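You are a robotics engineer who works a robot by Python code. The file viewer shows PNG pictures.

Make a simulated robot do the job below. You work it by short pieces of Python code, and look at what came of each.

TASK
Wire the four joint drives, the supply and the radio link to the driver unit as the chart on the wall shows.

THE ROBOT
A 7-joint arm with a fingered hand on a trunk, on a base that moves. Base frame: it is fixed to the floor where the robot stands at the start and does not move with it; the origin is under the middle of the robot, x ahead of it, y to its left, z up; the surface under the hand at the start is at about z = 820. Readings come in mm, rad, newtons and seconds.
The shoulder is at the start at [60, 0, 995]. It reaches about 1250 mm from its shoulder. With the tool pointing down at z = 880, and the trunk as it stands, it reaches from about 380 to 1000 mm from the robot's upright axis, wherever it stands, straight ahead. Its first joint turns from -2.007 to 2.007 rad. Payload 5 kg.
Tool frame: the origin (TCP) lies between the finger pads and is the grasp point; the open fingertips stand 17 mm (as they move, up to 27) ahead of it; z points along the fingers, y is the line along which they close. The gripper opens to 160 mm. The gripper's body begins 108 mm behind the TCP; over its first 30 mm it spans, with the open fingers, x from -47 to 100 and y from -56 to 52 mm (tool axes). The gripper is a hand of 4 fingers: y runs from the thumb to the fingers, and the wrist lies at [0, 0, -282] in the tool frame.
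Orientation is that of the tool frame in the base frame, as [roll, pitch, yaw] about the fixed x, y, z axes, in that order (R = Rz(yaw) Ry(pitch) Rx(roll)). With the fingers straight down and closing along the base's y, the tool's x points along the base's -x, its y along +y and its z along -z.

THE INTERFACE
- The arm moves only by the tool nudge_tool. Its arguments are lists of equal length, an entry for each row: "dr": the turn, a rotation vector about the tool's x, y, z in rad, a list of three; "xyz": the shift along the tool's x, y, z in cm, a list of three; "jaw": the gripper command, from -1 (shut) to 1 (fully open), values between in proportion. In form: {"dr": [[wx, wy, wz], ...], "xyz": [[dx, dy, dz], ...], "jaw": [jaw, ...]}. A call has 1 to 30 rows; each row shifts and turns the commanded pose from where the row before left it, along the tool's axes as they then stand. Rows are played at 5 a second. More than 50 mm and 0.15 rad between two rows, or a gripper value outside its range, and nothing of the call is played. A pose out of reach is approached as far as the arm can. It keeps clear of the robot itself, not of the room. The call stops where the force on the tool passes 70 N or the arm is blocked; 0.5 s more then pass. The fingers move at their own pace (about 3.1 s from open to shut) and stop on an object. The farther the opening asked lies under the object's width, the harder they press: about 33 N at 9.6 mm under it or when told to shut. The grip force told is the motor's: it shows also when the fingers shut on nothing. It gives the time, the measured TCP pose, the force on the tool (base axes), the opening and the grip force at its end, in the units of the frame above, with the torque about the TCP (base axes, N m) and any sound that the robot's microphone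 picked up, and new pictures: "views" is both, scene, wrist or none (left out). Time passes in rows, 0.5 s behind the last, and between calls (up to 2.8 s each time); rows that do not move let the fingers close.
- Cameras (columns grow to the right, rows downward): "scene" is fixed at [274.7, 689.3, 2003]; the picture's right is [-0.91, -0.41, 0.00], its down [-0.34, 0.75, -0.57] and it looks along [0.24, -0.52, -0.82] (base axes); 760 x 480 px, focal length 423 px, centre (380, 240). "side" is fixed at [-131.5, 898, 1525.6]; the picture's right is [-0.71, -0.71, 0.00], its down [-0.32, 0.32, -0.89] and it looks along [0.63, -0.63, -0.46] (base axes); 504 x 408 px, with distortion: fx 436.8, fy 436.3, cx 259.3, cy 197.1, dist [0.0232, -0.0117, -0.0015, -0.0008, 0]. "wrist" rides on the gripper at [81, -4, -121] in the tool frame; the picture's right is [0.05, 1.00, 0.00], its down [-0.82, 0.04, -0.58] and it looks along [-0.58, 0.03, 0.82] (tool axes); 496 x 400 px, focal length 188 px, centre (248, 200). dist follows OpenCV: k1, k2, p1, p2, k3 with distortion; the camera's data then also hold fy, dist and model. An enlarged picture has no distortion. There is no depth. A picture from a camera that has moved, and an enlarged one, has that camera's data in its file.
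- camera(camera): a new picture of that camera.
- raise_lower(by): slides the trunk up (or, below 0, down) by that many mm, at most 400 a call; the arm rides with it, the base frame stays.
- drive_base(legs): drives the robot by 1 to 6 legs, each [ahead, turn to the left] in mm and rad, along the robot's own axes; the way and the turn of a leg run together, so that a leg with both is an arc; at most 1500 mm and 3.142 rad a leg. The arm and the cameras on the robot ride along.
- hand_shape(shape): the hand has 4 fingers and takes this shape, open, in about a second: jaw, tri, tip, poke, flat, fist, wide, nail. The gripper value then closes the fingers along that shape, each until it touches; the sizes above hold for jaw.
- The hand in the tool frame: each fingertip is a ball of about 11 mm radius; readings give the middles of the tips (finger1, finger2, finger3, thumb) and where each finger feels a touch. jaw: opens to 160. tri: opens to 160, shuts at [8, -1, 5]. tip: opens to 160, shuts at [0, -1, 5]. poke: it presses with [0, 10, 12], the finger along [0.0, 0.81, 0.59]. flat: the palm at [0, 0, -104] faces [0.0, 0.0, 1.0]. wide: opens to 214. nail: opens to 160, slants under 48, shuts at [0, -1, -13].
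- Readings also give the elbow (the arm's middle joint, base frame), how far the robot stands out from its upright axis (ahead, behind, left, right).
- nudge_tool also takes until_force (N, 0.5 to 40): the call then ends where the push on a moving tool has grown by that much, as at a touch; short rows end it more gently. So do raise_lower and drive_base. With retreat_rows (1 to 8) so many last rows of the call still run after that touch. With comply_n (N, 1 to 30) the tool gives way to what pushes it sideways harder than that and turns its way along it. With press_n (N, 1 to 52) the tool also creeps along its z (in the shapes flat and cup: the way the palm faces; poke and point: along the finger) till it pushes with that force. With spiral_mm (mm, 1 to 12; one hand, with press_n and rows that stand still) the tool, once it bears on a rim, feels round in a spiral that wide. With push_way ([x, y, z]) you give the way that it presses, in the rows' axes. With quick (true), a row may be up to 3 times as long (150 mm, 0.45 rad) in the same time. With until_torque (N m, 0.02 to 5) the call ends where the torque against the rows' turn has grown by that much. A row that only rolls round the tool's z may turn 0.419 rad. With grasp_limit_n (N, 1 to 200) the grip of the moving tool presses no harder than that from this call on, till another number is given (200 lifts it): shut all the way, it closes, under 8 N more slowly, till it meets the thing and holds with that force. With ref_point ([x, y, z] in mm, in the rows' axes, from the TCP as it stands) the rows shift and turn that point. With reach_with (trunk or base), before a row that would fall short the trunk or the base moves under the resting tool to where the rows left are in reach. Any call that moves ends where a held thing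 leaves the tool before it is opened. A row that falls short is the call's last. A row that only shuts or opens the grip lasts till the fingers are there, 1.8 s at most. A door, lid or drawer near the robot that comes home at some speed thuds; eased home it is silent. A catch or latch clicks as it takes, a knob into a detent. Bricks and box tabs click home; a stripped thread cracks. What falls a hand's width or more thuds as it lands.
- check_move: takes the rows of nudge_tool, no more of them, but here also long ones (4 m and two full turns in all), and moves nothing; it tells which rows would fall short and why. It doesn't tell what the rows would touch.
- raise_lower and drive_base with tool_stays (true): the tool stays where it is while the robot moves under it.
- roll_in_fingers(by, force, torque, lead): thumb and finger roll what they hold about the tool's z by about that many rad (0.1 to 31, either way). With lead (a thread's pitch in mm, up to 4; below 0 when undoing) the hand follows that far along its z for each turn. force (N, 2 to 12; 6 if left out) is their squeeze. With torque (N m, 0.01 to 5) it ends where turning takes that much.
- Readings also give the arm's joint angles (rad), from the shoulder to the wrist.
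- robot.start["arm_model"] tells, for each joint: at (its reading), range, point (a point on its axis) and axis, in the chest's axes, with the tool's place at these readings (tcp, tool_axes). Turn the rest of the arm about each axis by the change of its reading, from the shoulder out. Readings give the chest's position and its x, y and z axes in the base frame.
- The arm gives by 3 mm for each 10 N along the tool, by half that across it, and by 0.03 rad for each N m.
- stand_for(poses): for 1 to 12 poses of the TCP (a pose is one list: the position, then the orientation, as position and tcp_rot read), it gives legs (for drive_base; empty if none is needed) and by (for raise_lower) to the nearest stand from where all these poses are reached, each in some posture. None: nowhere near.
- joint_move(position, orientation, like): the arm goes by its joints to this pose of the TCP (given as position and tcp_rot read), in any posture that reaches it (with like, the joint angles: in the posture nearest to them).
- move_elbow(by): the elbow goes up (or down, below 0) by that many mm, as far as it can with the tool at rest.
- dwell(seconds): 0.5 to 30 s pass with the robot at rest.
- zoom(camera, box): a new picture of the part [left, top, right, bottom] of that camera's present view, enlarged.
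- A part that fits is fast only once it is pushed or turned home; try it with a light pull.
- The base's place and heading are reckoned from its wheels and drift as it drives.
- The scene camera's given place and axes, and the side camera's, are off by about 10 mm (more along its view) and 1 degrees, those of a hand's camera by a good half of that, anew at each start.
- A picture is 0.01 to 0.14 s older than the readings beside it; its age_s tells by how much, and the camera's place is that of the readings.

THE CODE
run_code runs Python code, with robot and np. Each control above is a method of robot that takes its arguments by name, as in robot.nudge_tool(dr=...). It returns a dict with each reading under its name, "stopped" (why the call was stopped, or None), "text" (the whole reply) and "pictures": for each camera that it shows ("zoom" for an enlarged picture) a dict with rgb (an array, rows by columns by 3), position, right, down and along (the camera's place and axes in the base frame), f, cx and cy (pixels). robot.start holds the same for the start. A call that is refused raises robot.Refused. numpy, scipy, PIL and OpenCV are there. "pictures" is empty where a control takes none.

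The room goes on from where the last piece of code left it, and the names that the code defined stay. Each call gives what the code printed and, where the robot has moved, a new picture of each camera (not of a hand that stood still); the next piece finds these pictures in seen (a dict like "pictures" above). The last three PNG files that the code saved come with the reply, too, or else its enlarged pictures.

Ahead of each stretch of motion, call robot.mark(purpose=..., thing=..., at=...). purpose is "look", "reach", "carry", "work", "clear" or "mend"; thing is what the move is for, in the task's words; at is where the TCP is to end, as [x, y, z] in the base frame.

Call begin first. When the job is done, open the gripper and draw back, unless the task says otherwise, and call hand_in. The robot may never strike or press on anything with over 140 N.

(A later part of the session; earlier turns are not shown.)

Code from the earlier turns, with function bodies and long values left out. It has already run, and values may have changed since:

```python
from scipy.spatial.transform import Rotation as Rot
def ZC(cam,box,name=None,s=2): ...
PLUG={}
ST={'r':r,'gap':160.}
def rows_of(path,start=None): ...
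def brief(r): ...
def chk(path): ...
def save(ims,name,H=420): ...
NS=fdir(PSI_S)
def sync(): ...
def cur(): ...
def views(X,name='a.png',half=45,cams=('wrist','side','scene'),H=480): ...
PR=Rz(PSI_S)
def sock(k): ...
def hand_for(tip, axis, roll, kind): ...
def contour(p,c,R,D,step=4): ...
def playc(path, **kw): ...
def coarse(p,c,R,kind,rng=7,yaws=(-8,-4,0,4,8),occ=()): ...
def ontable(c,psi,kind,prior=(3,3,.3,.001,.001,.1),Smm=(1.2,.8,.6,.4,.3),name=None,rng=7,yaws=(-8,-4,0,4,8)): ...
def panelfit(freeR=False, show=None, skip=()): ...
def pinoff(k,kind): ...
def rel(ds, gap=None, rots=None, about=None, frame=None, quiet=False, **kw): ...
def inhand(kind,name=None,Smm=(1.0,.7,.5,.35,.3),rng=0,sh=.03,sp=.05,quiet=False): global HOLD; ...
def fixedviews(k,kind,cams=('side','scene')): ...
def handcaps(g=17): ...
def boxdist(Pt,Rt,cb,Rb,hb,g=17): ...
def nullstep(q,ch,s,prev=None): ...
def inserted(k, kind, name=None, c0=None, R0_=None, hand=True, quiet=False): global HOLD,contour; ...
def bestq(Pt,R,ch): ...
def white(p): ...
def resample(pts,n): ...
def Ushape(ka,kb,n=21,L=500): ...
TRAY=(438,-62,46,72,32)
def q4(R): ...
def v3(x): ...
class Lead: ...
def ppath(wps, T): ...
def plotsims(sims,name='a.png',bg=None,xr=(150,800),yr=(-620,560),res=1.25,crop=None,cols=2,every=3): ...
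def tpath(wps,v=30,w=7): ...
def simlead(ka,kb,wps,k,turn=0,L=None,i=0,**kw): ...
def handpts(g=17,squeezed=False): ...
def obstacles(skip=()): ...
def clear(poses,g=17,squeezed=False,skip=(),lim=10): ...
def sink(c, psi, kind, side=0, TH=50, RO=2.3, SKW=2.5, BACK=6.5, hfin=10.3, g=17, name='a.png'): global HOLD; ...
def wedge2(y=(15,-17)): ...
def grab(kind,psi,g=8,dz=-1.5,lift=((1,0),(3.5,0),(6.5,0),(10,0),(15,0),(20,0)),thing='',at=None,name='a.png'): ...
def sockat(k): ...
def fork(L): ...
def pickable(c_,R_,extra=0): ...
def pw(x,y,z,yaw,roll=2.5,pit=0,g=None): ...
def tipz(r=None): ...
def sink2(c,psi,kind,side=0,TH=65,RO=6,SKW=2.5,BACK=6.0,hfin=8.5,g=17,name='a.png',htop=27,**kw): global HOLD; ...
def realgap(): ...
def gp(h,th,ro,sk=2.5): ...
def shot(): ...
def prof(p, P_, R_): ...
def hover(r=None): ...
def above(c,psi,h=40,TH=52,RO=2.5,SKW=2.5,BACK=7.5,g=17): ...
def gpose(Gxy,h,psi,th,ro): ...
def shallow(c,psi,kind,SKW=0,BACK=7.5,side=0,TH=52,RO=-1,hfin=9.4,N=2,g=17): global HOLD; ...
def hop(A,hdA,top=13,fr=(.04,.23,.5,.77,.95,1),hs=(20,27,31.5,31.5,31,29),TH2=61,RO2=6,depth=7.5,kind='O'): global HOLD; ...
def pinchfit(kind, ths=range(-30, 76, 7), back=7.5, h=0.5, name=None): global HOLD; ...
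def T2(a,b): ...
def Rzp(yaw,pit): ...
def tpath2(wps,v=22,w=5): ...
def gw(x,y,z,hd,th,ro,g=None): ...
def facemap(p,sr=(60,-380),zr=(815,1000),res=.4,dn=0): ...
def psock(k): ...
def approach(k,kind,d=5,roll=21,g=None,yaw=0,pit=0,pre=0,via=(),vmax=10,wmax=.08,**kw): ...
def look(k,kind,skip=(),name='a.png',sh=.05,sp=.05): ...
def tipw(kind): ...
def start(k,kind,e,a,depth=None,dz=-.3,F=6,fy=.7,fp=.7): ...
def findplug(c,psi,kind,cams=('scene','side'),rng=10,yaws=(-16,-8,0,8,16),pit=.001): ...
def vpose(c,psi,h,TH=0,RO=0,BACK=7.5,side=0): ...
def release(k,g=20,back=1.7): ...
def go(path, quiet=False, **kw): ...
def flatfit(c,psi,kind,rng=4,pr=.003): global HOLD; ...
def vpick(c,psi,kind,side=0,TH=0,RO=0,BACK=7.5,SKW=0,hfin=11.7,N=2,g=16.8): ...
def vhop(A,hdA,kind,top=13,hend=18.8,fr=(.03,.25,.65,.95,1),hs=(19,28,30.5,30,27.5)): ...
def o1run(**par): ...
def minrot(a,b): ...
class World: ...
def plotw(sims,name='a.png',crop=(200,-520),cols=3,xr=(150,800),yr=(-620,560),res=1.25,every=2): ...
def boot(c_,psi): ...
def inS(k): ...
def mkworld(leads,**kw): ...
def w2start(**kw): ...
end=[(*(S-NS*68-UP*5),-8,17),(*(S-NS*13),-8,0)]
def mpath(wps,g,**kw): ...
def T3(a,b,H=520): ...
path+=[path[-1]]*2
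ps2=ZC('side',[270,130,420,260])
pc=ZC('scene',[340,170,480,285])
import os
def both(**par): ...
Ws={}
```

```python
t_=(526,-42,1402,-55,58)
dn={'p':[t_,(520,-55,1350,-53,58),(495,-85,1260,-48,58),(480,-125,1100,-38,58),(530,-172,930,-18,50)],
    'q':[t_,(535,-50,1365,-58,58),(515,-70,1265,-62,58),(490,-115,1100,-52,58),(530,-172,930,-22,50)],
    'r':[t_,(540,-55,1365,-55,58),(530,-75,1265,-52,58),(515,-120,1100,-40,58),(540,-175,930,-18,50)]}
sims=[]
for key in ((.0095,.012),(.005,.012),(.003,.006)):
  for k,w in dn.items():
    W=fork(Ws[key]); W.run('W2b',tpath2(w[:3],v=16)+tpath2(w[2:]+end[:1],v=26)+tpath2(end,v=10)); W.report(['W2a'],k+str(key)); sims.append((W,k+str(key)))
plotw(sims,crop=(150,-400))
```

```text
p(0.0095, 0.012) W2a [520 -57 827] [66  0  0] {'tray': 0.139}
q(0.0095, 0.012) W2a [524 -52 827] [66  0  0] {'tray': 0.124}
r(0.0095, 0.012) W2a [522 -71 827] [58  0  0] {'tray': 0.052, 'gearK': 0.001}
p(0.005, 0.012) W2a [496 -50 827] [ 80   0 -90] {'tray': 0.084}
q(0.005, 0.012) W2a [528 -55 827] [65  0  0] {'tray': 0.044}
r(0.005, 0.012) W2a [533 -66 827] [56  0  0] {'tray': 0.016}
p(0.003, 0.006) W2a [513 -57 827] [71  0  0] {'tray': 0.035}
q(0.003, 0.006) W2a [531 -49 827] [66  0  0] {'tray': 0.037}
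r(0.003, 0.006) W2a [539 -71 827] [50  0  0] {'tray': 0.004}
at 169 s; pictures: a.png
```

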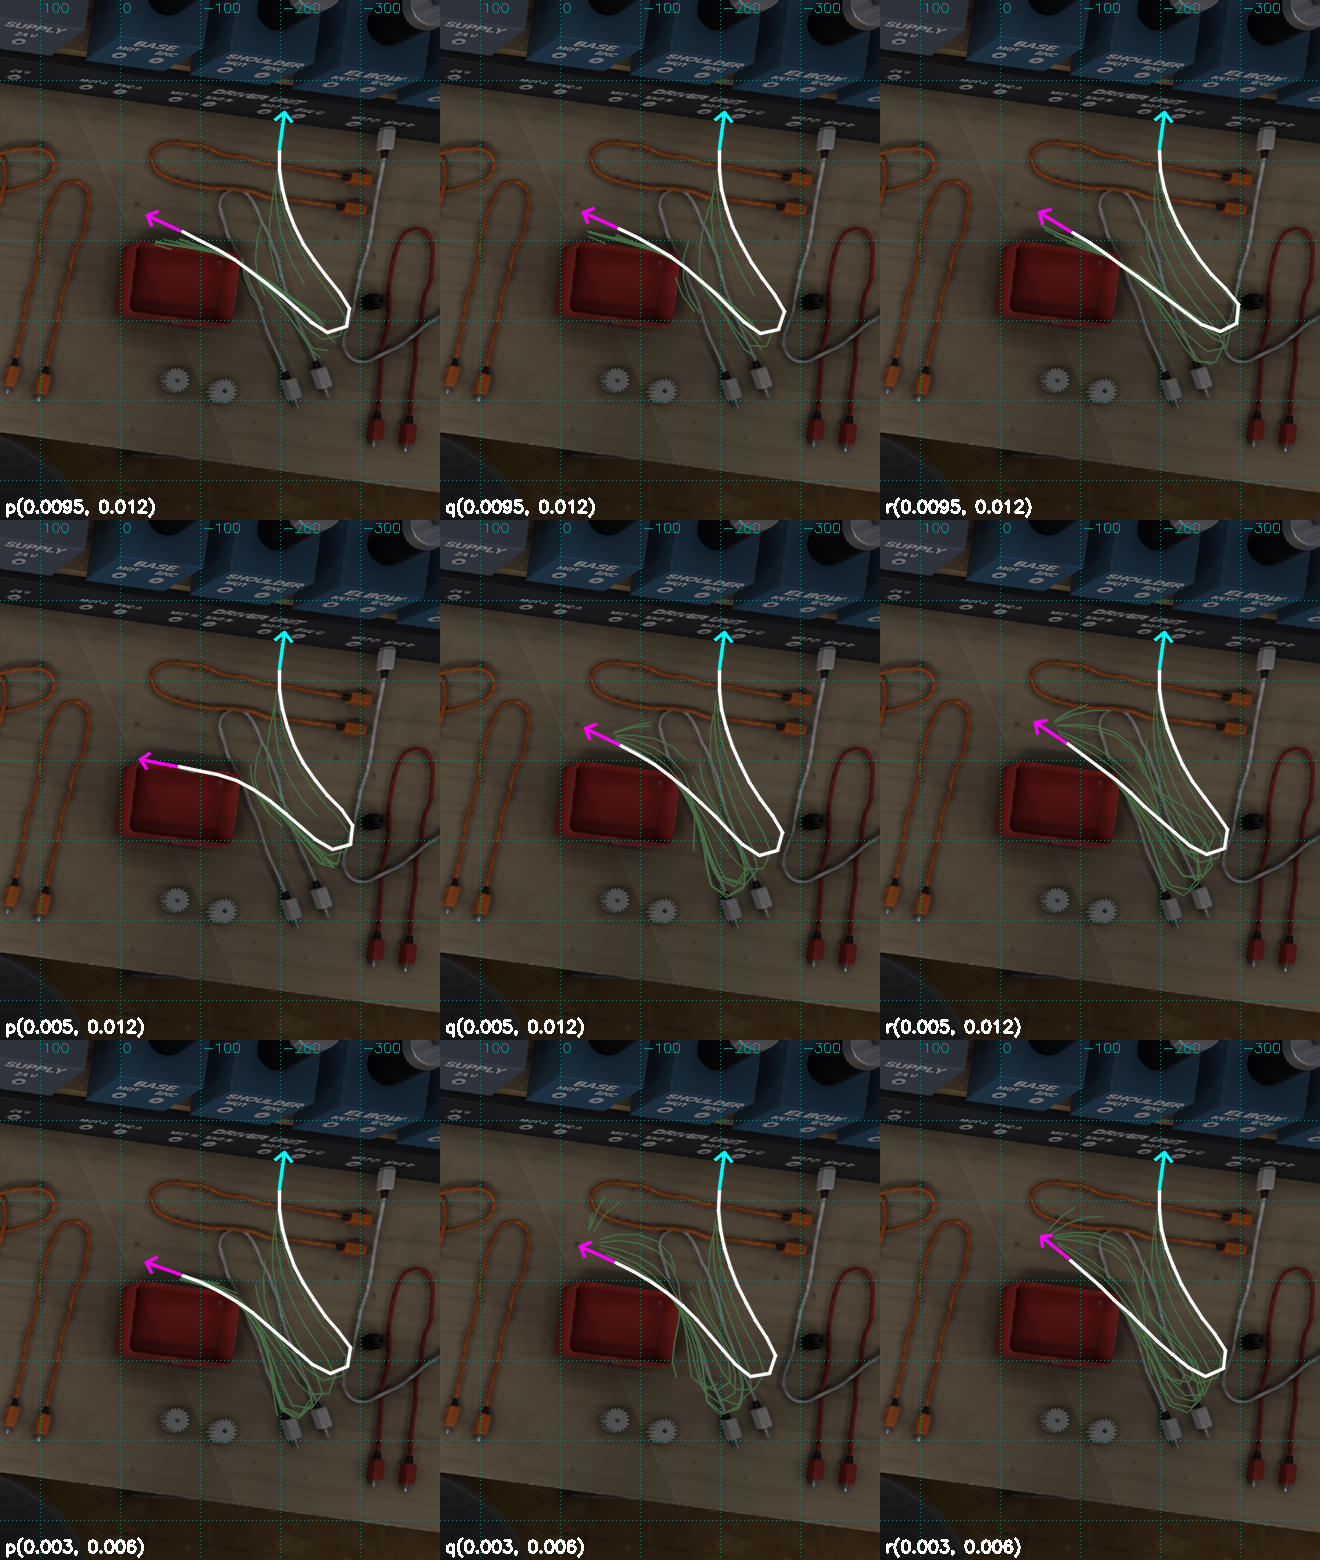

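```python
dn={'s':[t_,(555,-45,1368,-65,58),(535,-50,1265,-75,58),(505,-75,1100,-70,58),(515,-130,970,-45,55),(550,-178,890,-18,45)],
    'u':[t_,(560,-45,1368,-62,58),(545,-55,1265,-68,58),(525,-85,1100,-60,58),(530,-135,970,-35,55),(555,-180,890,-15,45)],
    'v':[t_,(555,-35,1368,-62,58),(530,-35,1265,-68,58),(500,-55,1100,-60,58),(515,-115,970,-35,55),(550,-175,890,-15,45)]}
sims=[]
for key in ((.0095,.004),(.0095,.012),(.005,.006)):
  for k,w in dn.items():
    W=fork(Ws[key]); W.run('W2b',tpath2(w[:3],v=16)+tpath2(w[2:]+end[:1],v=26)+tpath2(end,v=10)); W.report(['W2a'],k+str(key)); sims.append((W,k+str(key)))
plotw(sims,crop=(150,-400))
```

```text
s(0.0095, 0.004) W2a [608  26 829] [35 10  0] {'tray': 0.107}
u(0.0095, 0.004) W2a [540 -48 831] [46 21  0] {'tray': 0.088}
v(0.0095, 0.004) W2a [555  -7 832] [45 17 20] {'tray': 0.086, 'gear1': 0.0, 'gear2': 0.0}
s(0.0095, 0.012) W2a [578 -58 830] [14 15  0] {'tray': 0.081, 'gear1': 0.0, 'gear2': 0.002}
u(0.0095, 0.012) W2a [574 -45 830] [21 15  0] {'tray': 0.072, 'gear2': 0.004}
v(0.0095, 0.012) W2a [537   4 827] [-28   0 -90] {'tray': 0.293, 'gear1': 0.009}
s(0.005, 0.006) W2a [566   6 831] [-13  13 -65] {'tray': 0.119, 'gear1': 0.003}
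u(0.005, 0.006) W2a [576   4 831] [-14  13 -68] {'tray': 0.102, 'gear1': 0.002}
v(0.005, 0.006) W2a [560  16 830] [ -9  10 -76] {'tray': 0.093, 'gear1': 0.003}
at 169 s; pictures: a.png
```

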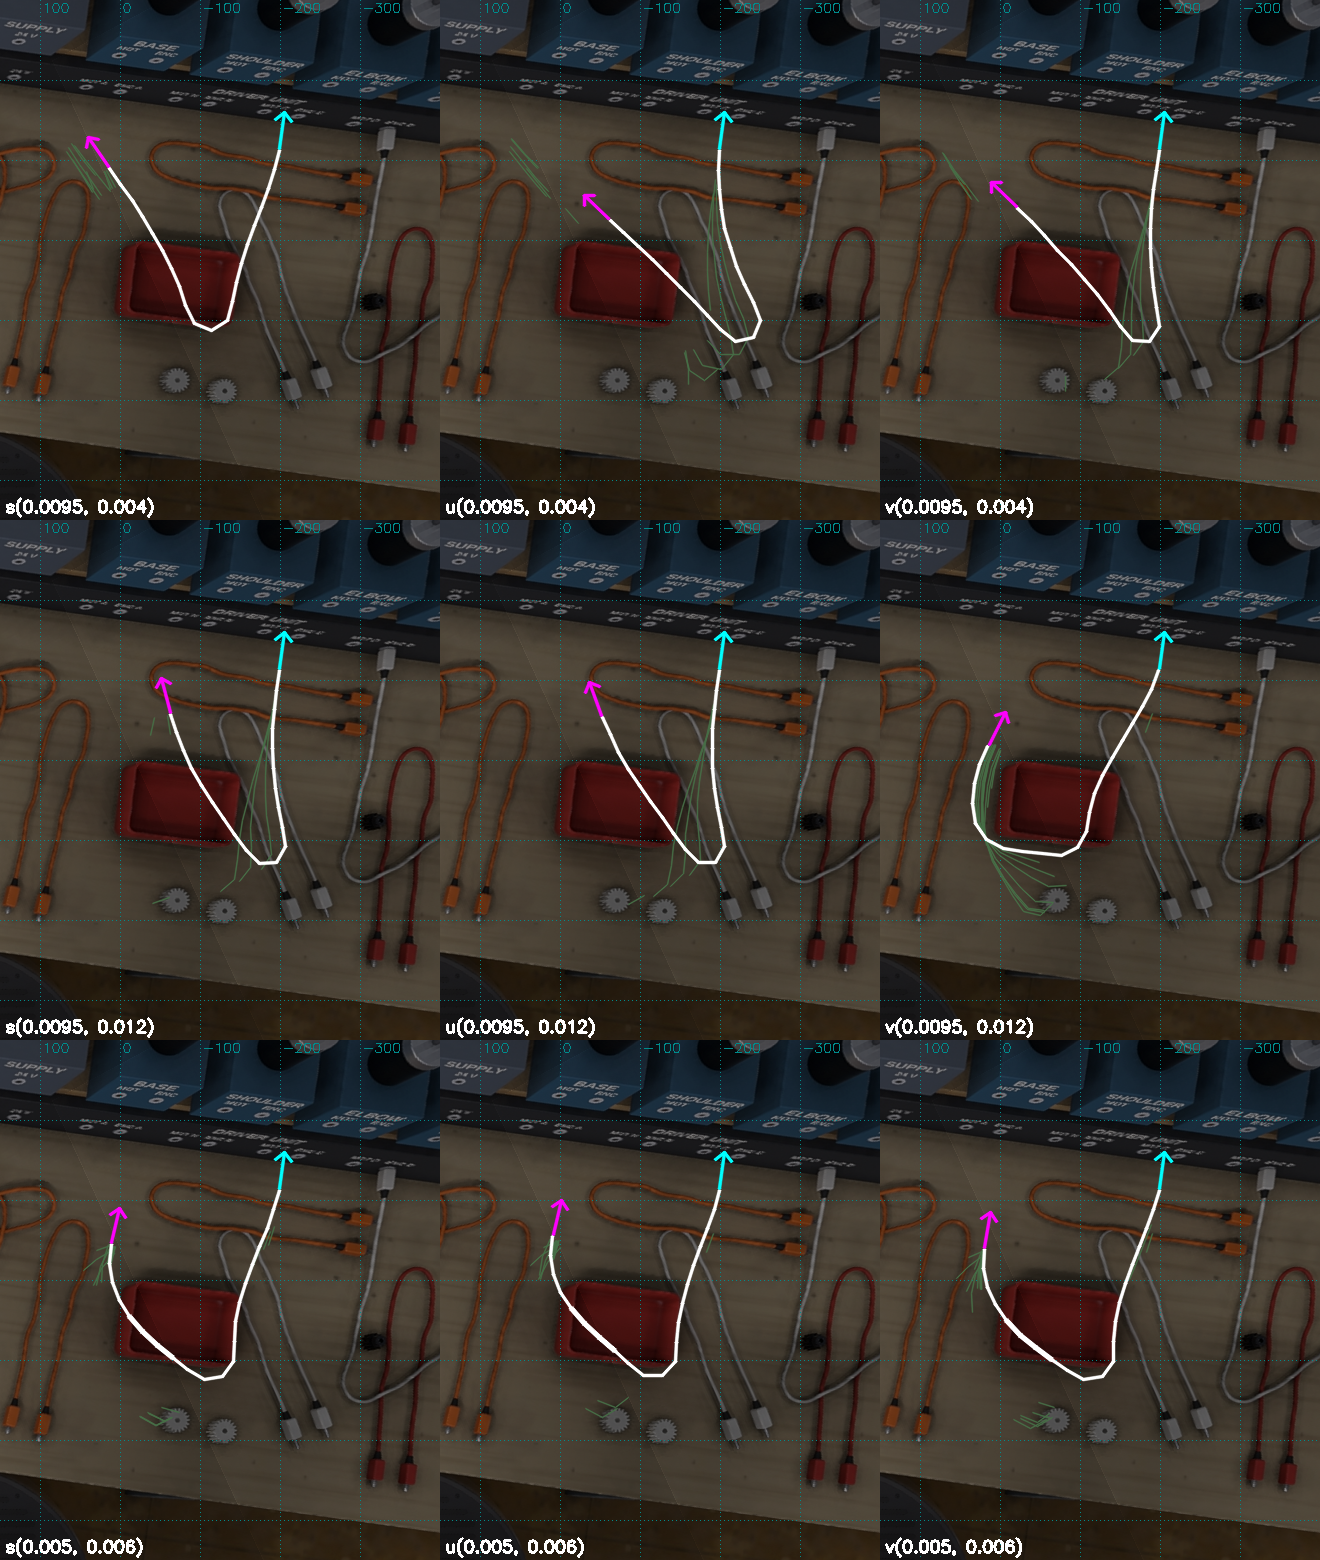

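```python
robot.mark(purpose='carry',thing='white lead, plug for driver ENC C',at=sockat('dEC'))
path=mpath([gw(560,-42,1362,-62,58,3),gw(550,-56,1260,-68,60,3),gw(540,-76,1160,-64,62,4)],0,vmax=18,wmax=.07)
print(clear(path,g=8,squeezed=True,lim=10)); r=go(path)
ps2=ZC('side',[270,130,420,260]); pc=ZC('scene',[350,180,490,295]); save([ps2['rgb'],pc['rgb']],'b.png',520)
```

```text
{}
t 172.9 P [ 539.   -69.6 1163.7] ang [-64.2  61.6   4.2] F [-0.3, -0.5, -0.5] T [0.02, 0.02, -0.01] gap 9.1 grip 8.9 stop None
    fingertips: [[29.5, 95.2, 4.2], [-0.1, 13.7, 5.8], [-30.0, 93.8, 4.6], [0.8, -16.0, 2.7]]
    touch: [-, [0.4, 6.7, 5.5], -, [0.6, -7.0, 3.9]]
    joint angles: [0.201, 0.532, 0.661, 2.443, 1.599, -1.396, 1.215]
    elbow: [342.3, -27.9, 1711.3]
    joints allow a turn about the tool's z of: [1.745, -4.189]
    off aim [0.8  0.46 1.12] [ 0.08  0.27 -0.36]
at 173 s; pictures: scene, wrist, side, b.png
```

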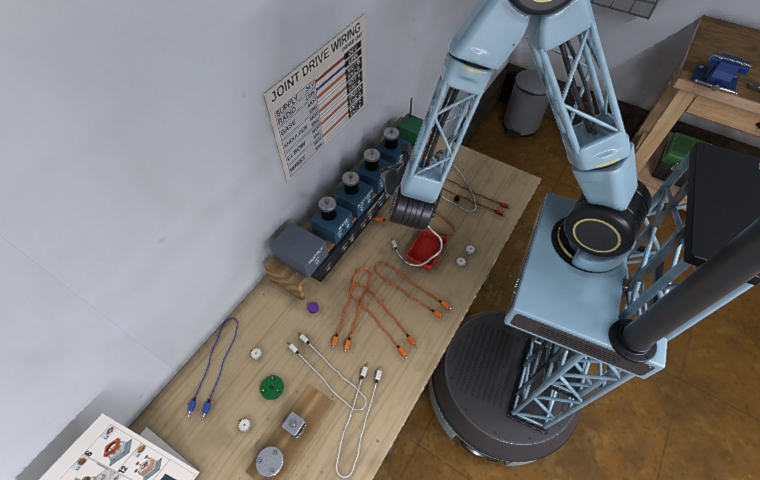

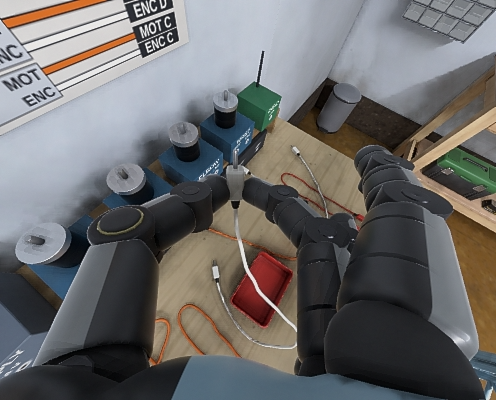

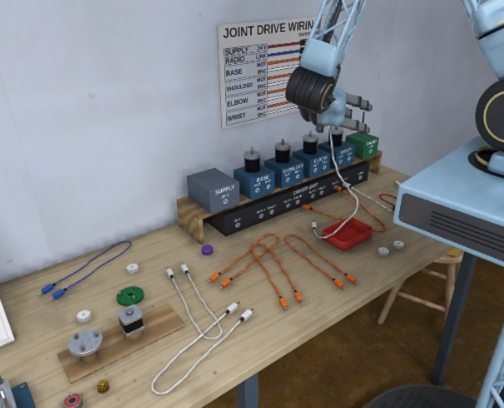

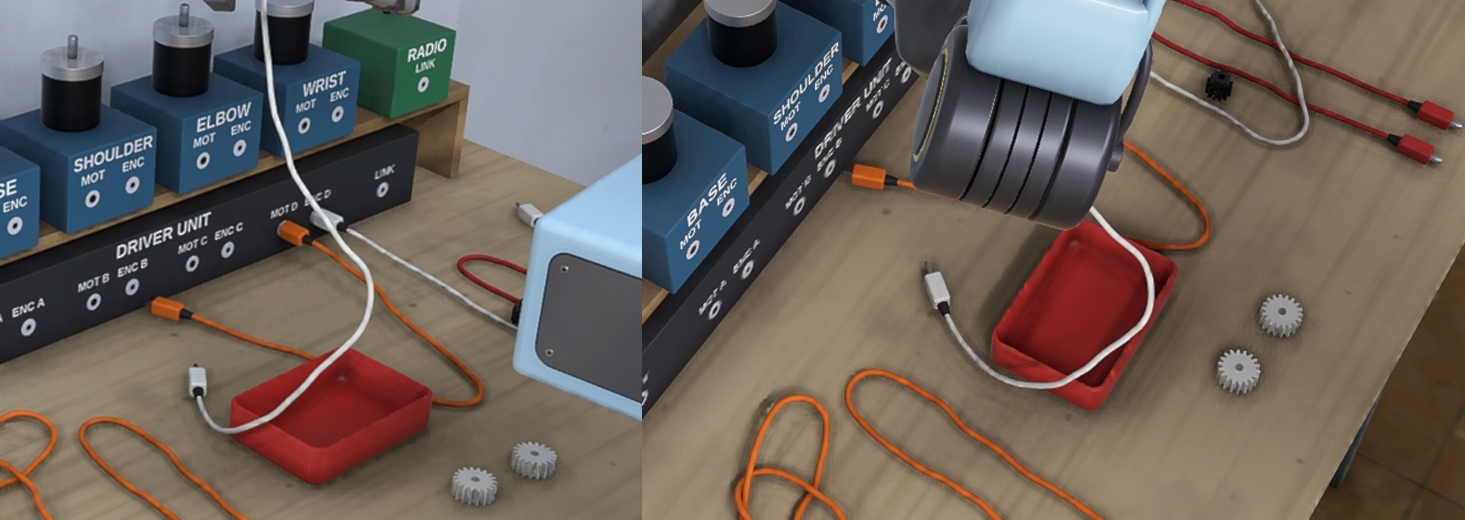

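```python
obs=[T3((198,381),(936,290)),T3((225,430),(1010,378)),T3((300,392),(1095,362)),T3((371,295),(1150,285))]
print(obs)
real=[t_,(562,-46,1368,-62,58),(552,-60,1266,-68,60),(542,-80,1166,-64,62)]
cand={}
for key in ((.0095,.012),(.005,.012),(.005,.006),(.003,.006)):
    W=fork(Ws[key]); W.run('W2b',tpath2(real,v=18)); W.step(400); W.report(['W2a'],str(key)); print(W.line('W2')[[3,6,10]].round().tolist()); cand[key]=W
fin={'x':[real[-1],(540,-125,1020,-45,60),(555,-172,900,-18,50)],'y':[real[-1],(570,-135,1060,-40,60),(580,-185,930,-15,55)]}
sims=[]
for key in ((.005,.012),(.005,.006),(.003,.006)):
  for k,w in fin.items():
    W=fork(cand[key]); W.run('W2b',tpath2(w+end[:1],v=24)+tpath2(end,v=10)); W.report(['W2a'],k+str(key)); sims.append((W,k+str(key)))
plotw(sims,crop=(150,-400))
```

```text
[array([549., -39., 827.]), array([470.,  26., 850.]), array([414.,  23., 904.]), array([390.,  -7., 975.])]
(0.0095, 0.012) W2a [562 -21 827] [ 33   0 -90] {'tray': 0.002}
[[488.0, -76.0, 851.0], [441.0, -106.0, 900.0], [395.0, -137.0, 976.0]]
(0.005, 0.012) W2a [567 -20 827] [-172    0   90] {}
[[643.0, -28.0, 868.0], [600.0, -53.0, 915.0], [509.0, -78.0, 907.0]]
(0.005, 0.006) W2a [544 -12 827] [ -26    0 -180] {'tray': 0.001}
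[[458.0, 10.0, 854.0], [420.0, -30.0, 901.0], [406.0, -106.0, 954.0]]
(0.003, 0.006) W2a [571 -17 827] [170   0  90] {}
[[651.0, -53.0, 852.0], [614.0, -77.0, 903.0], [519.0, -82.0, 905.0]]
x(0.005, 0.012) W2a [537 -56 827] [59  0  0] {'tray': 0.019}
y(0.005, 0.012) W2a [556 -43 827] [59  0  0] {'tray': 0.03}
x(0.005, 0.006) W2a [580   5 830] [17 16  0] {'tray': 0.102}
y(0.005, 0.006) W2a [588  -1 828] [34  7  0] {'tray': 0.068}
x(0.003, 0.006) W2a [564 -35 827] [59  0  0] {'tray': 0.068}
y(0.003, 0.006) W2a [545 -61 827] [53  0  0] {'tray': 0.001}
at 173 s; pictures: a.png
```

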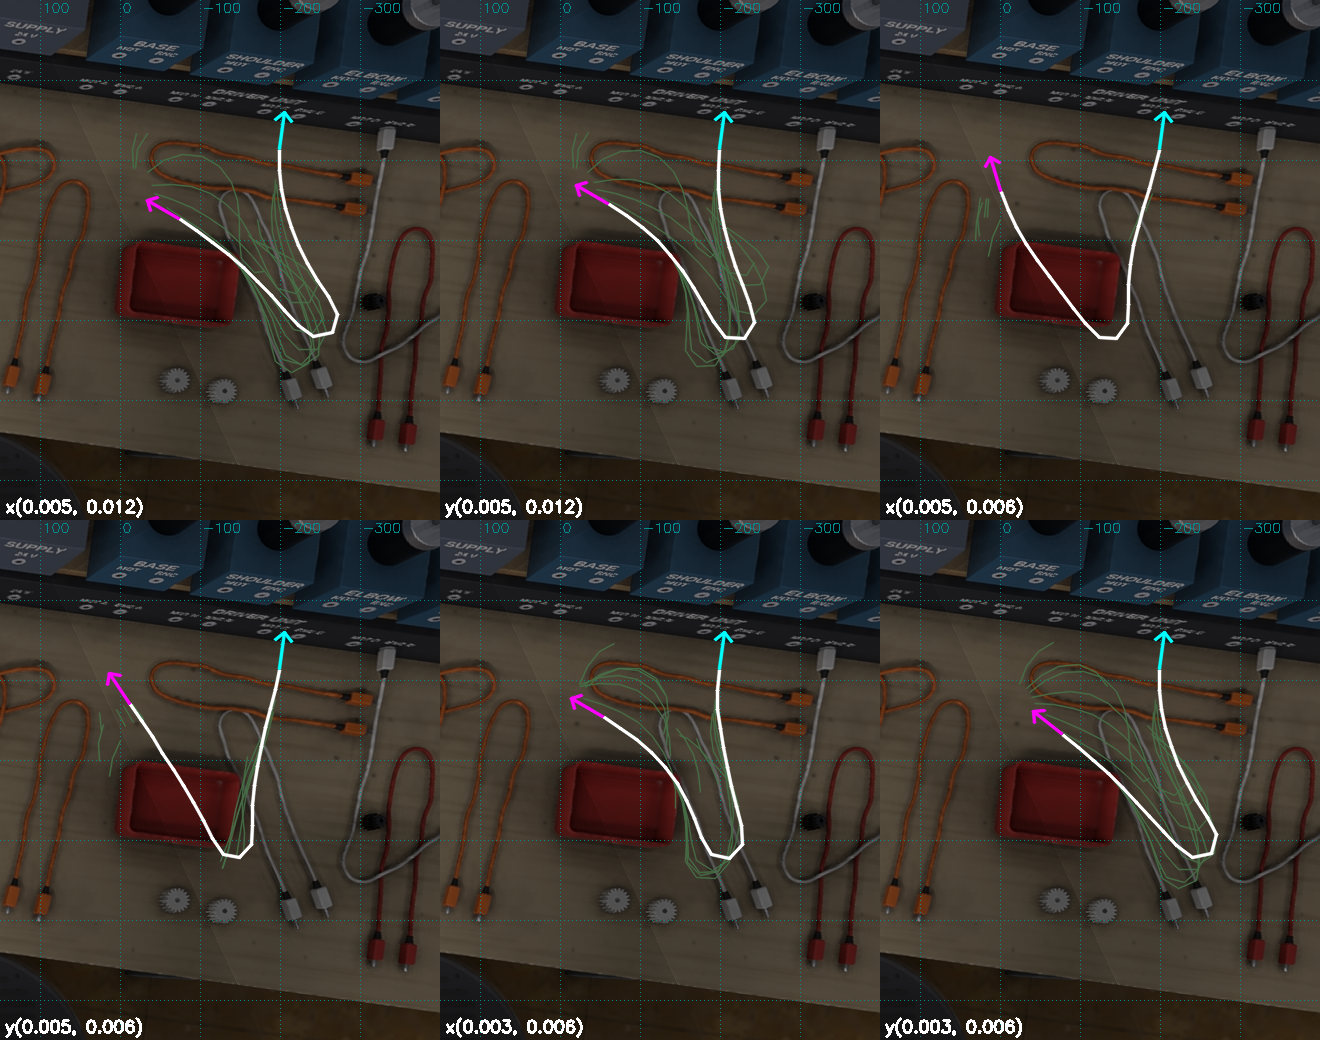

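```python
S=sock('dEC')
for d in (68,55,44):
  for TH_,RO_,hd in ((70,13,-9),(66,10,-9),(70,13,0),(62,8,-9)):
    G=S-NS*d; print(d,TH_,RO_,hd,clear([gpose(G,19.5,hd,TH_,RO_)],g=9,lim=6))
for TH_,RO_ in ((52,21),(58,21),(58,14)):
    print('ins',TH_,RO_,clear([gpose(S-NS*d,24.2,-9,TH_,RO_) for d in (40,30,20)],g=9,squeezed=True,lim=6))
print(TRAY)
```

```text
68 70 13 -9 {'table/tDIP': 1.5, 'table/tnail': 3.8, 'table/plate': 5.5, 'table/tMCP': 2.9, 'table/ttip': 3.5, 'tray/tprox': 2.8, 'tray/palm': -20.7, 'tray/wrist': -1.3}
68 66 10 -9 {'table/tDIP': 4.8, 'table/tnail': 4.0, 'table/ttip': 4.4, 'tray/palm': -11.6}
68 70 13 0 {'table/tDIP': 1.5, 'table/tnail': 3.8, 'table/plate': 5.5, 'table/tMCP': 2.9, 'table/ttip': 3.5, 'tray/tprox': 0.8, 'tray/palm': -1.1}
68 62 8 -9 {'table/tnail': 4.0, 'table/ttip': 5.0, 'tray/palm': -1.3}
55 70 13 -9 {'table/tDIP': 1.5, 'table/tnail': 3.8, 'table/plate': 5.5, 'table/tMCP': 2.9, 'table/ttip': 3.5, 'tray/palm': -20.7, 'tray/wrist': -1.3}
55 66 10 -9 {'table/tDIP': 4.8, 'table/tnail': 4.0, 'table/ttip': 4.4, 'tray/palm': -11.6}
55 70 13 0 {'table/tDIP': 1.5, 'table/tnail': 3.8, 'table/plate': 5.5, 'table/tMCP': 2.9, 'table/ttip': 3.5, 'tray/palm': -1.1}
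55 62 8 -9 {'table/tnail': 4.0, 'table/ttip': 5.0, 'tray/palm': -1.3}
44 70 13 -9 {'table/tDIP': 1.5, 'table/tnail': 3.8, 'table/plate': 5.5, 'table/tMCP': 2.9, 'table/ttip': 3.5, 'tray/palm': -14.1, 'tray/wrist': -1.3}
44 66 10 -9 {'table/tDIP': 4.8, 'table/tnail': 4.0, 'table/ttip': 4.4, 'tray/palm': -8.7}
44 70 13 0 {'table/tDIP': 1.5, 'table/tnail': 3.8, 'table/plate': 5.5, 'table/tMCP': 2.9, 'table/ttip': 3.5, 'tray/palm': -0.7}
44 62 8 -9 {'table/tnail': 4.0, 'table/ttip': 5.0, 'tray/palm': 0.9}
ins 52 21 {'table/tnail': 4.3, 'panel/f1': -6.0, 'panel/tnail': 4.4, 'dEDboot/f3': 3.5}
ins 58 21 {'table/tnail': 5.0, 'panel/f1': -3.3, 'panel/tnail': 4.2, 'dED/f3': 4.2, 'dEDboot/f3': 0.8}
ins 58 14 {'dEDboot/f3': -2.8, 'panel/f1': -3.2, 'panel/tnail': 4.2, 'dED/f3': 3.4}
(438, -62, 46, 72, 32)
at 173 s; pictures: none, as the robot has not moved
```

```python
Gh=S-NS*64-PR[:,1]*16
wps=[gw(555,-130,1035,-40,64,6),gw(568,-182,915,-12,67,10),gw(Gh[0]-3,Gh[1]+2,858,0,69,12),gw(Gh[0],Gh[1],839.7,1,69,12)]
path=mpath(wps,0,vmax=24,wmax=.09); print(len(path),clear(path,g=9,squeezed=True,lim=6),[round(p_[2]) for p_,_,_ in path])
n1=len(path)-4
r=go(path[:n1],quiet=True)
if not r['stopped']:
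    r=go(path[n1:]+[path[-1]]*2,grasp_limit_n=1); tipz()
cc,RR,im=pinchfit('W',back=6.5)
ps2=ZC('side',[270,130,420,260]); save([im,ps2['rgb']],'b.png',520)
```

```text
17 {'table/tDIP': 2.5, 'table/tnail': 3.9, 'table/f3': 1.9, 'table/tMCP': 4.9, 'table/ttip': 3.8} [1154, 1136, 1114, 1093, 1071, 1050, 1029, 1007, 987, 966, 946, 925, 905, 886, 865, 849, 842]
t 175.2 P [ 551.7 -106.  1080.3] ang [-49.5  63.    5.5] F [-0.6, -0.2, -0.1] T [0.02, 0.01, -0.03] gap 7.9 grip 2.3 stop None
    fingertips: [[30.4, 98.1, 2.9], [-0.1, 13.7, 5.8], [-31.1, 97.9, 3.0], [0.0, -15.9, 5.2]]
    touch: [-, [0.2, 6.3, 5.8], -, [0.2, -7.0, 4.0]]
    joint angles: [0.222, 0.723, 0.517, 2.559, 1.131, -1.431, 1.375]
    elbow: [412.8, -56.4, 1643.9]
    out of reach, approached as far as the arm can: row 1 (row 1: joint 4 at its end (1 is at the shoulder); short by 21.0 mm and 0.087 rad)
    joints allow a turn about the tool's z of: [1.92, -4.538]
    off aim [-26.23 105.39 237.84] [  8.58   2.74 -51.39]
   tip heights f1 294.3 f2 257.8 f3 239.7 thumb 255.3
score 0.54 plug [ 556.6 -111.2 1082.7] ypr [-35.8 -63.7 -11.1] th_eff -1.4 skew 1.1 [ 6.5 -0.3  5.6]
   over top: finger -5.8 thumb -5.8 | from front: 19.8 19.2
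at 175 s; pictures: scene, wrist, side, b.png
```

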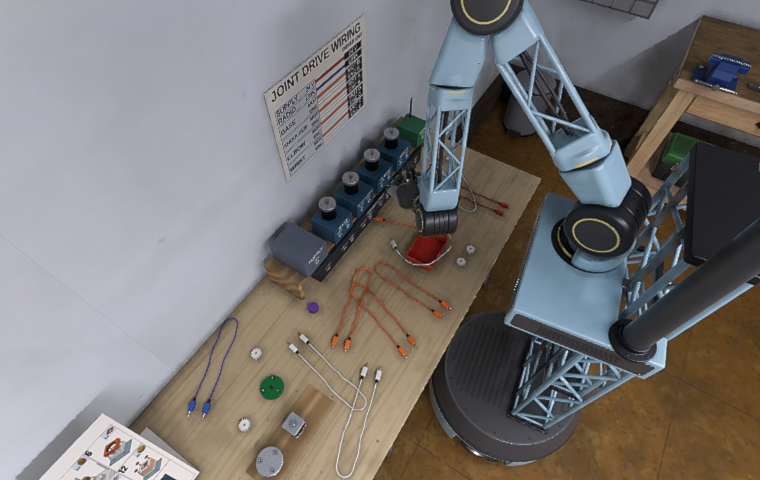

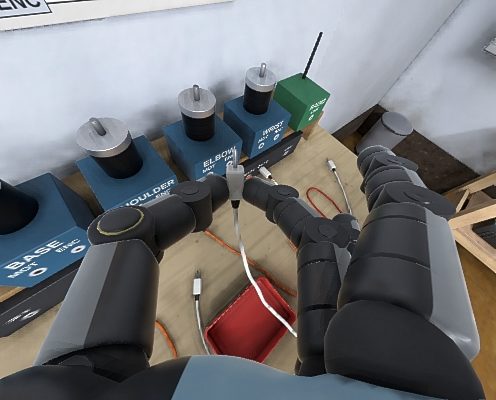

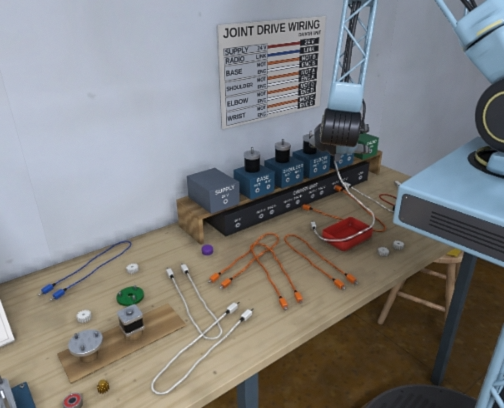

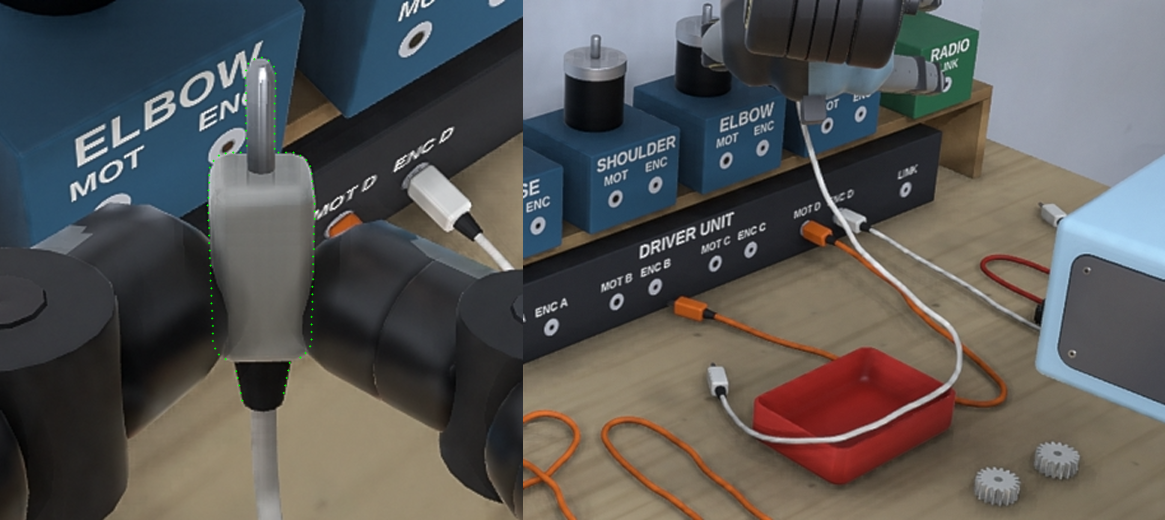

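```python
def reach(path):
    # check_move from the tracked commanded pose; returns True if all rows are in reach
    pp=path if len(path)<=30 else path[(len(path)-1)%2::2] if len(path)<=60 else path[(len(path)-1)%3::3]
    t=robot.check_move(**rows_of(pp,ST['cmd']))['text'].split('\n')[0]; print(len(path),'rows:',t[:400]); return 'every row is in reach' in t
def go(path,quiet=False,check=True,**kw):
    if check and len(path)>5 and not reach(path): raise RuntimeError('not in reach; nothing moved')
    rows=rows_of(path,ST['cmd']); n=len(path); k=int(np.ceil(n/30)); m=int(np.ceil(n/k))
    for i in range(0,n,m):
        r=robot.nudge_tool(**{a:b[i:i+m] for a,b in rows.items()},**kw); ST['r']=r; ST['gap']=path[min(i+m,n)-1][2]
        if 'out of reach' in r['text'] and not r['stopped']: r['stopped']='short'
        if r['stopped']: break
    sync(); ST['cmd']=cur() if r['stopped'] else path[-1][:2]
    if not quiet or r['stopped']: brief(r); print('    off aim',(ST['P']-path[-1][0]).round(2),np.degrees(Rot.from_matrix(ST['R']@path[-1][1].T).as_rotvec()).round(2))
    return r
sync(); ST['cmd']=cur()
wps=[gw(572,-138,1012,-50,66,7),gw(582,-180,935,-32,68,10),gw(Gh[0],Gh[1]+5,872,-6,69,12),gw(Gh[0],Gh[1],839.7,1,69,12)]
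path=mpath(wps,0,vmax=22,wmax=.1); path+=[path[-1]]*2; print(clear(path,g=9,squeezed=False,lim=6))
r=go(path,grasp_limit_n=1); tipz()
cc,RR,im=pinchfit('W',back=6.5)
ps2=ZC('side',[270,130,420,260]); save([im,ps2['rgb']],'b.png',520)
```

```text
{'table/tDIP': 2.5, 'table/tnail': 3.9, 'table/tMCP': 4.9, 'table/ttip': 3.8}
18 rows: every row is in reach
t 179.0 P [ 576.9 -212.4  842. ] ang [ 1.2 69.1 12.1] F [-1.2, 0.5, 0.1] T [-0.01, 0.0, 0.0] gap 8.5 grip 1.4 stop None
    mean force: [0.11, 0.05, -0.29]
    fingertips: [[29.8, 120.3, -11.1], [-0.3, 15.1, 5.7], [-29.1, 121.3, -10.9], [0.7, -17.1, 3.6]]
    touch: [-, [0.1, 5.8, 5.5], -, [0.2, -7.0, 4.3]]
    joint angles: [0.255, 1.401, -0.309, 2.286, -0.342, -1.812, 1.471]
    elbow: [540.0, -139.4, 1339.4]
    joints allow a turn about the tool's z of: [3.142, -2.443]
    off aim [-0.84 -1.7   0.01] [-0.06 -0.26  0.1 ]
   tip heights f1 77.6 f2 22.3 f3 23.9 thumb 17.2
score 0.57 plug [ 586.4 -213.2  837.9] ypr [ -0.6   2.7 -10.7] th_eff 72.3 skew -1.1 [-0.  -0.  10.7]
   over top: finger -4.7 thumb -4.9 | from front: 17.1 19.7
at 179 s; pictures: scene, wrist, side, b.png
```

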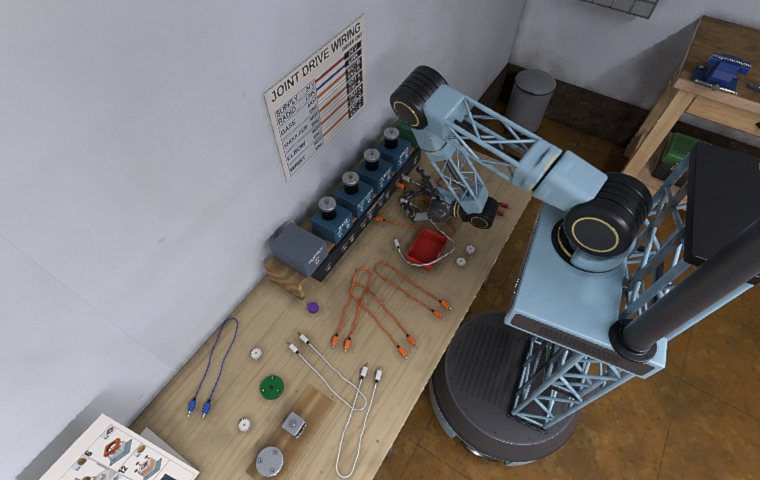

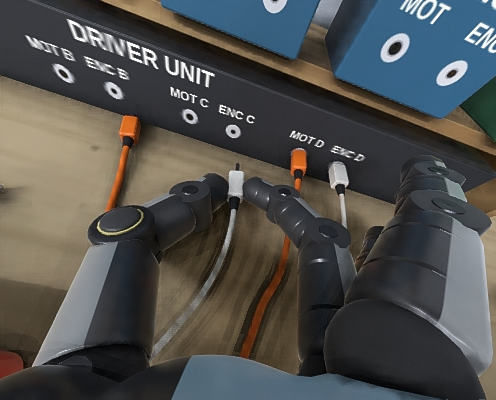

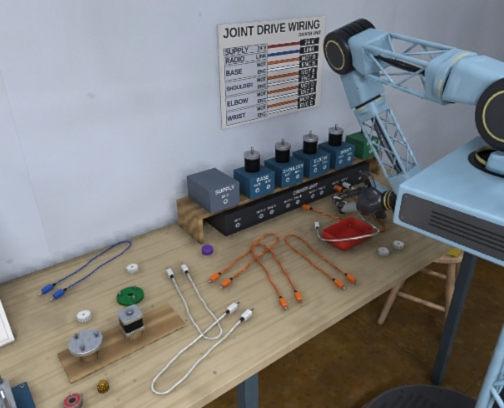

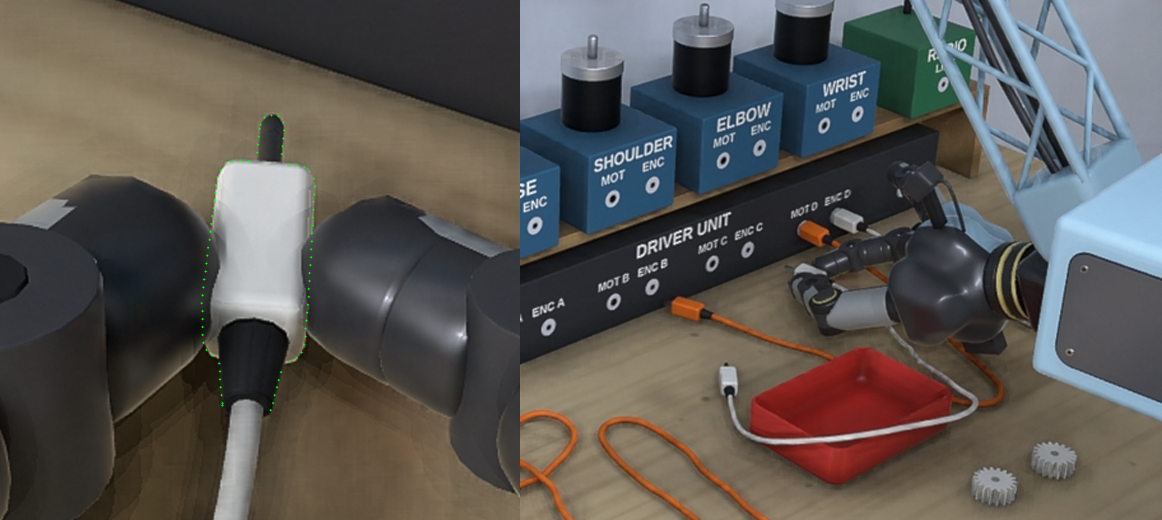

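```python
for TH_ in (56,60,64,68): print(TH_,clear([gpose(S-NS*d,24.2,-8,TH_,23) for d in (46,32,19)],g=9,squeezed=True,lim=5))
Gh2=S-NS*47
path=mpath([gw(Gh2[0],Gh2[1],844,-7,53,21)],0,vmax=8,wmax=.08); path+=[path[-1]]
print(clear(path,g=9,lim=4)); r=go(path)
cc,RR,im=pinchfit('W',ths=range(45,80,6),back=5.5); save([im],'a.png',450)
```

```text
56 {'table/tnail': 4.3, 'panel/f1': -6.6, 'panel/tnail': 3.5, 'dED/f3': 4.4, 'dEDboot/f3': 3.6}
60 {'table/tnail': 4.8, 'tray/palm': -1.7, 'panel/f1': -4.8, 'panel/tnail': 3.5, 'dED/f3': 2.3, 'dEDboot/f3': 2.3}
64 {'table/tDIP': 3.7, 'table/tMCP': 2.9, 'tray/palm': -10.1, 'panel/f1': -2.9, 'panel/tnail': 3.5, 'dED/f3': 0.2, 'dEDboot/f3': 1.2}
68 {'table/tDIP': 2.1, 'table/tMCP': -0.8, 'tray/palm': -16.1, 'tray/wrist': 0.9, 'dEDboot/f3': 0.2, 'panel/f1': -0.9, 'panel/tnail': 3.6, 'dED/f3': -1.8}
{'table/tDIP': 2.9, 'table/tnail': 3.8, 'table/ttip': 3.9, 'tray/palm': 2.4}
8 rows: every row is in reach
t 181.1 P [ 595.6 -196.6  848.4] ang [-6.5 52.9 21.3] F [0.6, 0.3, 0.6] T [-0.01, -0.03, 0.0] gap 8.5 grip 0.6 stop None
    fingertips: [[29.8, 120.3, -11.1], [-0.3, 15.1, 5.7], [-29.1, 121.3, -10.9], [0.7, -17.1, 3.6]]
    touch: [-, [0.0, 6.2, 6.0], -, [0.2, -6.9, 4.5]]
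    joint angles: [0.098, 1.189, -0.201, 2.37, 0.065, -1.356, 1.374]
    elbow: [538.0, -56.0, 1440.7]
    joints allow a turn about the tool's z of: [3.316, -2.618]
    off aim [-0.78 -1.66  2.53] [-0.31  0.    0.37]
score 0.63 plug [ 604.9 -200.9  843.9] ypr [-13.3  14.8 -20.2] th_eff 69.2 skew -0.6 [ 0.6 -0.1 10.8]
   over top: finger -4.8 thumb -5.2 | from front: 17.4 19.7
at 181 s; pictures: scene, wrist, side, a.png
```

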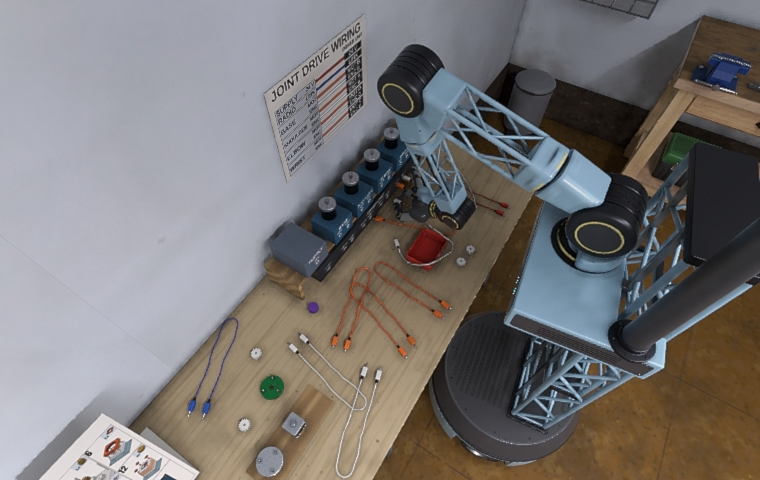

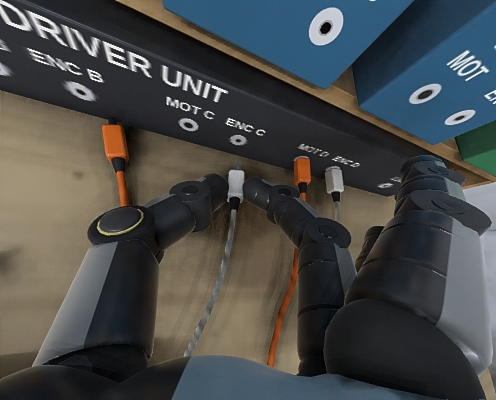

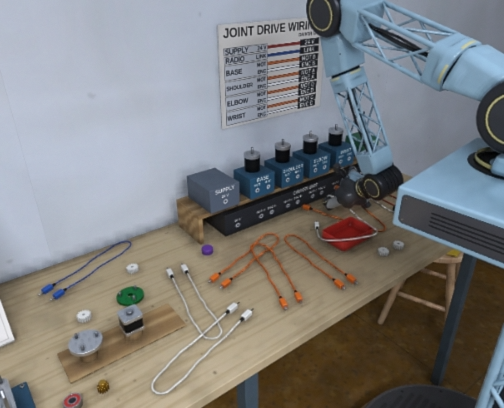

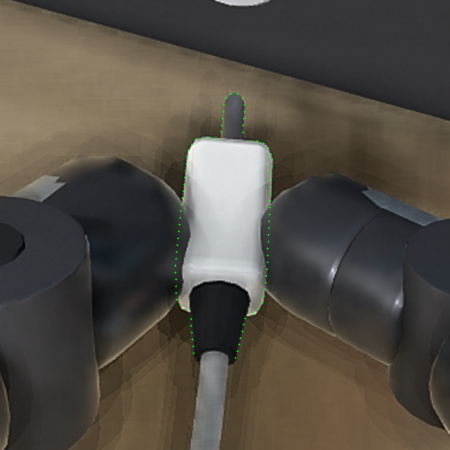

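```python
def approach(k,kind,d=5,roll=21,g=None,piv=0,pre=0,via=(),vmax=10,wmax=.08,**kw):
    # piv: plug's nose-down angle about the pinch axis
    O,Rp=ST['pan']; g=ST['gap'] if g is None else g; ro=np.radians(roll)
    ax=Rp@np.array([np.cos(np.radians(piv)),-np.sin(np.radians(piv))*np.sin(ro),-np.sin(np.radians(piv))*np.cos(ro)])
    Pt,ps_,th_,ro_=hand_for(psock(k)-Rp[:,0]*d,ax,roll,kind)
    off=cur()[0]-ST['cmd'][0] if ST.get('still') else 0
    path=[(*ST['cmd'],g)]*pre+mpath(list(via)+[(Pt-off,ps_,th_,ro_,g)],g,vmax=vmax,wmax=wmax); path+=[path[-1]]
    print(clear(path[pre:],g=9,squeezed=True,lim=3),'psi %.1f th %.1f'%(ps_,th_))
    return go(path,**kw)
panelfit(skip=('dEC',)); ST['still']=True
r=approach('dEC','W',d=3.5,roll=22,piv=11,grasp_limit_n=8,vmax=6)
e,a=look('dEC','W')
```

```text
panel shift [-0.71 -1.54  1.09] turn [ 0.03  0.07 -0.09] R 7.12 EE:48/0.05 WM:48/0.03 WE:48/0.03 dEB:48/0.05 dMC:48/0.03 dLK:48/0.04
{} psi -7.2 th 57.9
t 182.4 P [ 609.1 -194.5  853.4] ang [-6.9 57.8 22.1] F [0.5, 1.8, 0.2] T [-0.01, -0.01, -0.03] gap 8.6 grip 7.9 stop None
    fingertips: [[30.5, 98.2, 2.8], [-0.4, 12.9, 5.9], [-30.9, 98.3, 2.7], [-0.6, -15.8, 2.8]]
    touch: [-, [-0.2, 5.6, 4.5], -, [-0.4, -7.1, 4.2]]
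    joint angles: [0.098, 1.223, -0.199, 2.349, 0.068, -1.454, 1.37]
    elbow: [541.9, -57.9, 1424.4]
    joints allow a turn about the tool's z of: [3.316, -2.618]
    off aim [ 0.95 -0.31  1.33] [-0.08 -0.05  0.35]
plug [ 618.6 -197.5  849.2] ypr [ -9.6  10.6 -19.6] | tool c [ 0.42 -0.39 10.23] tip [10.17 -1.09 35.4 ] th_eff 68.8 skew 1.5
panel shift [ 0.3  -0.47  0.81] turn [0.1  0.   0.11] R 7.12 EM:30/0.04 EE:48/0.04 WM:48/0.03 WE:48/0.03 dEB:48/0.04 dMC:48/0.04 dLK:0/9.00
dEC pin tip: in -3.40 left 2.00 up -1.09 | yaw -1.9 pitch(up) -10.6
at 182 s; pictures: scene, wrist, side, a.png
```

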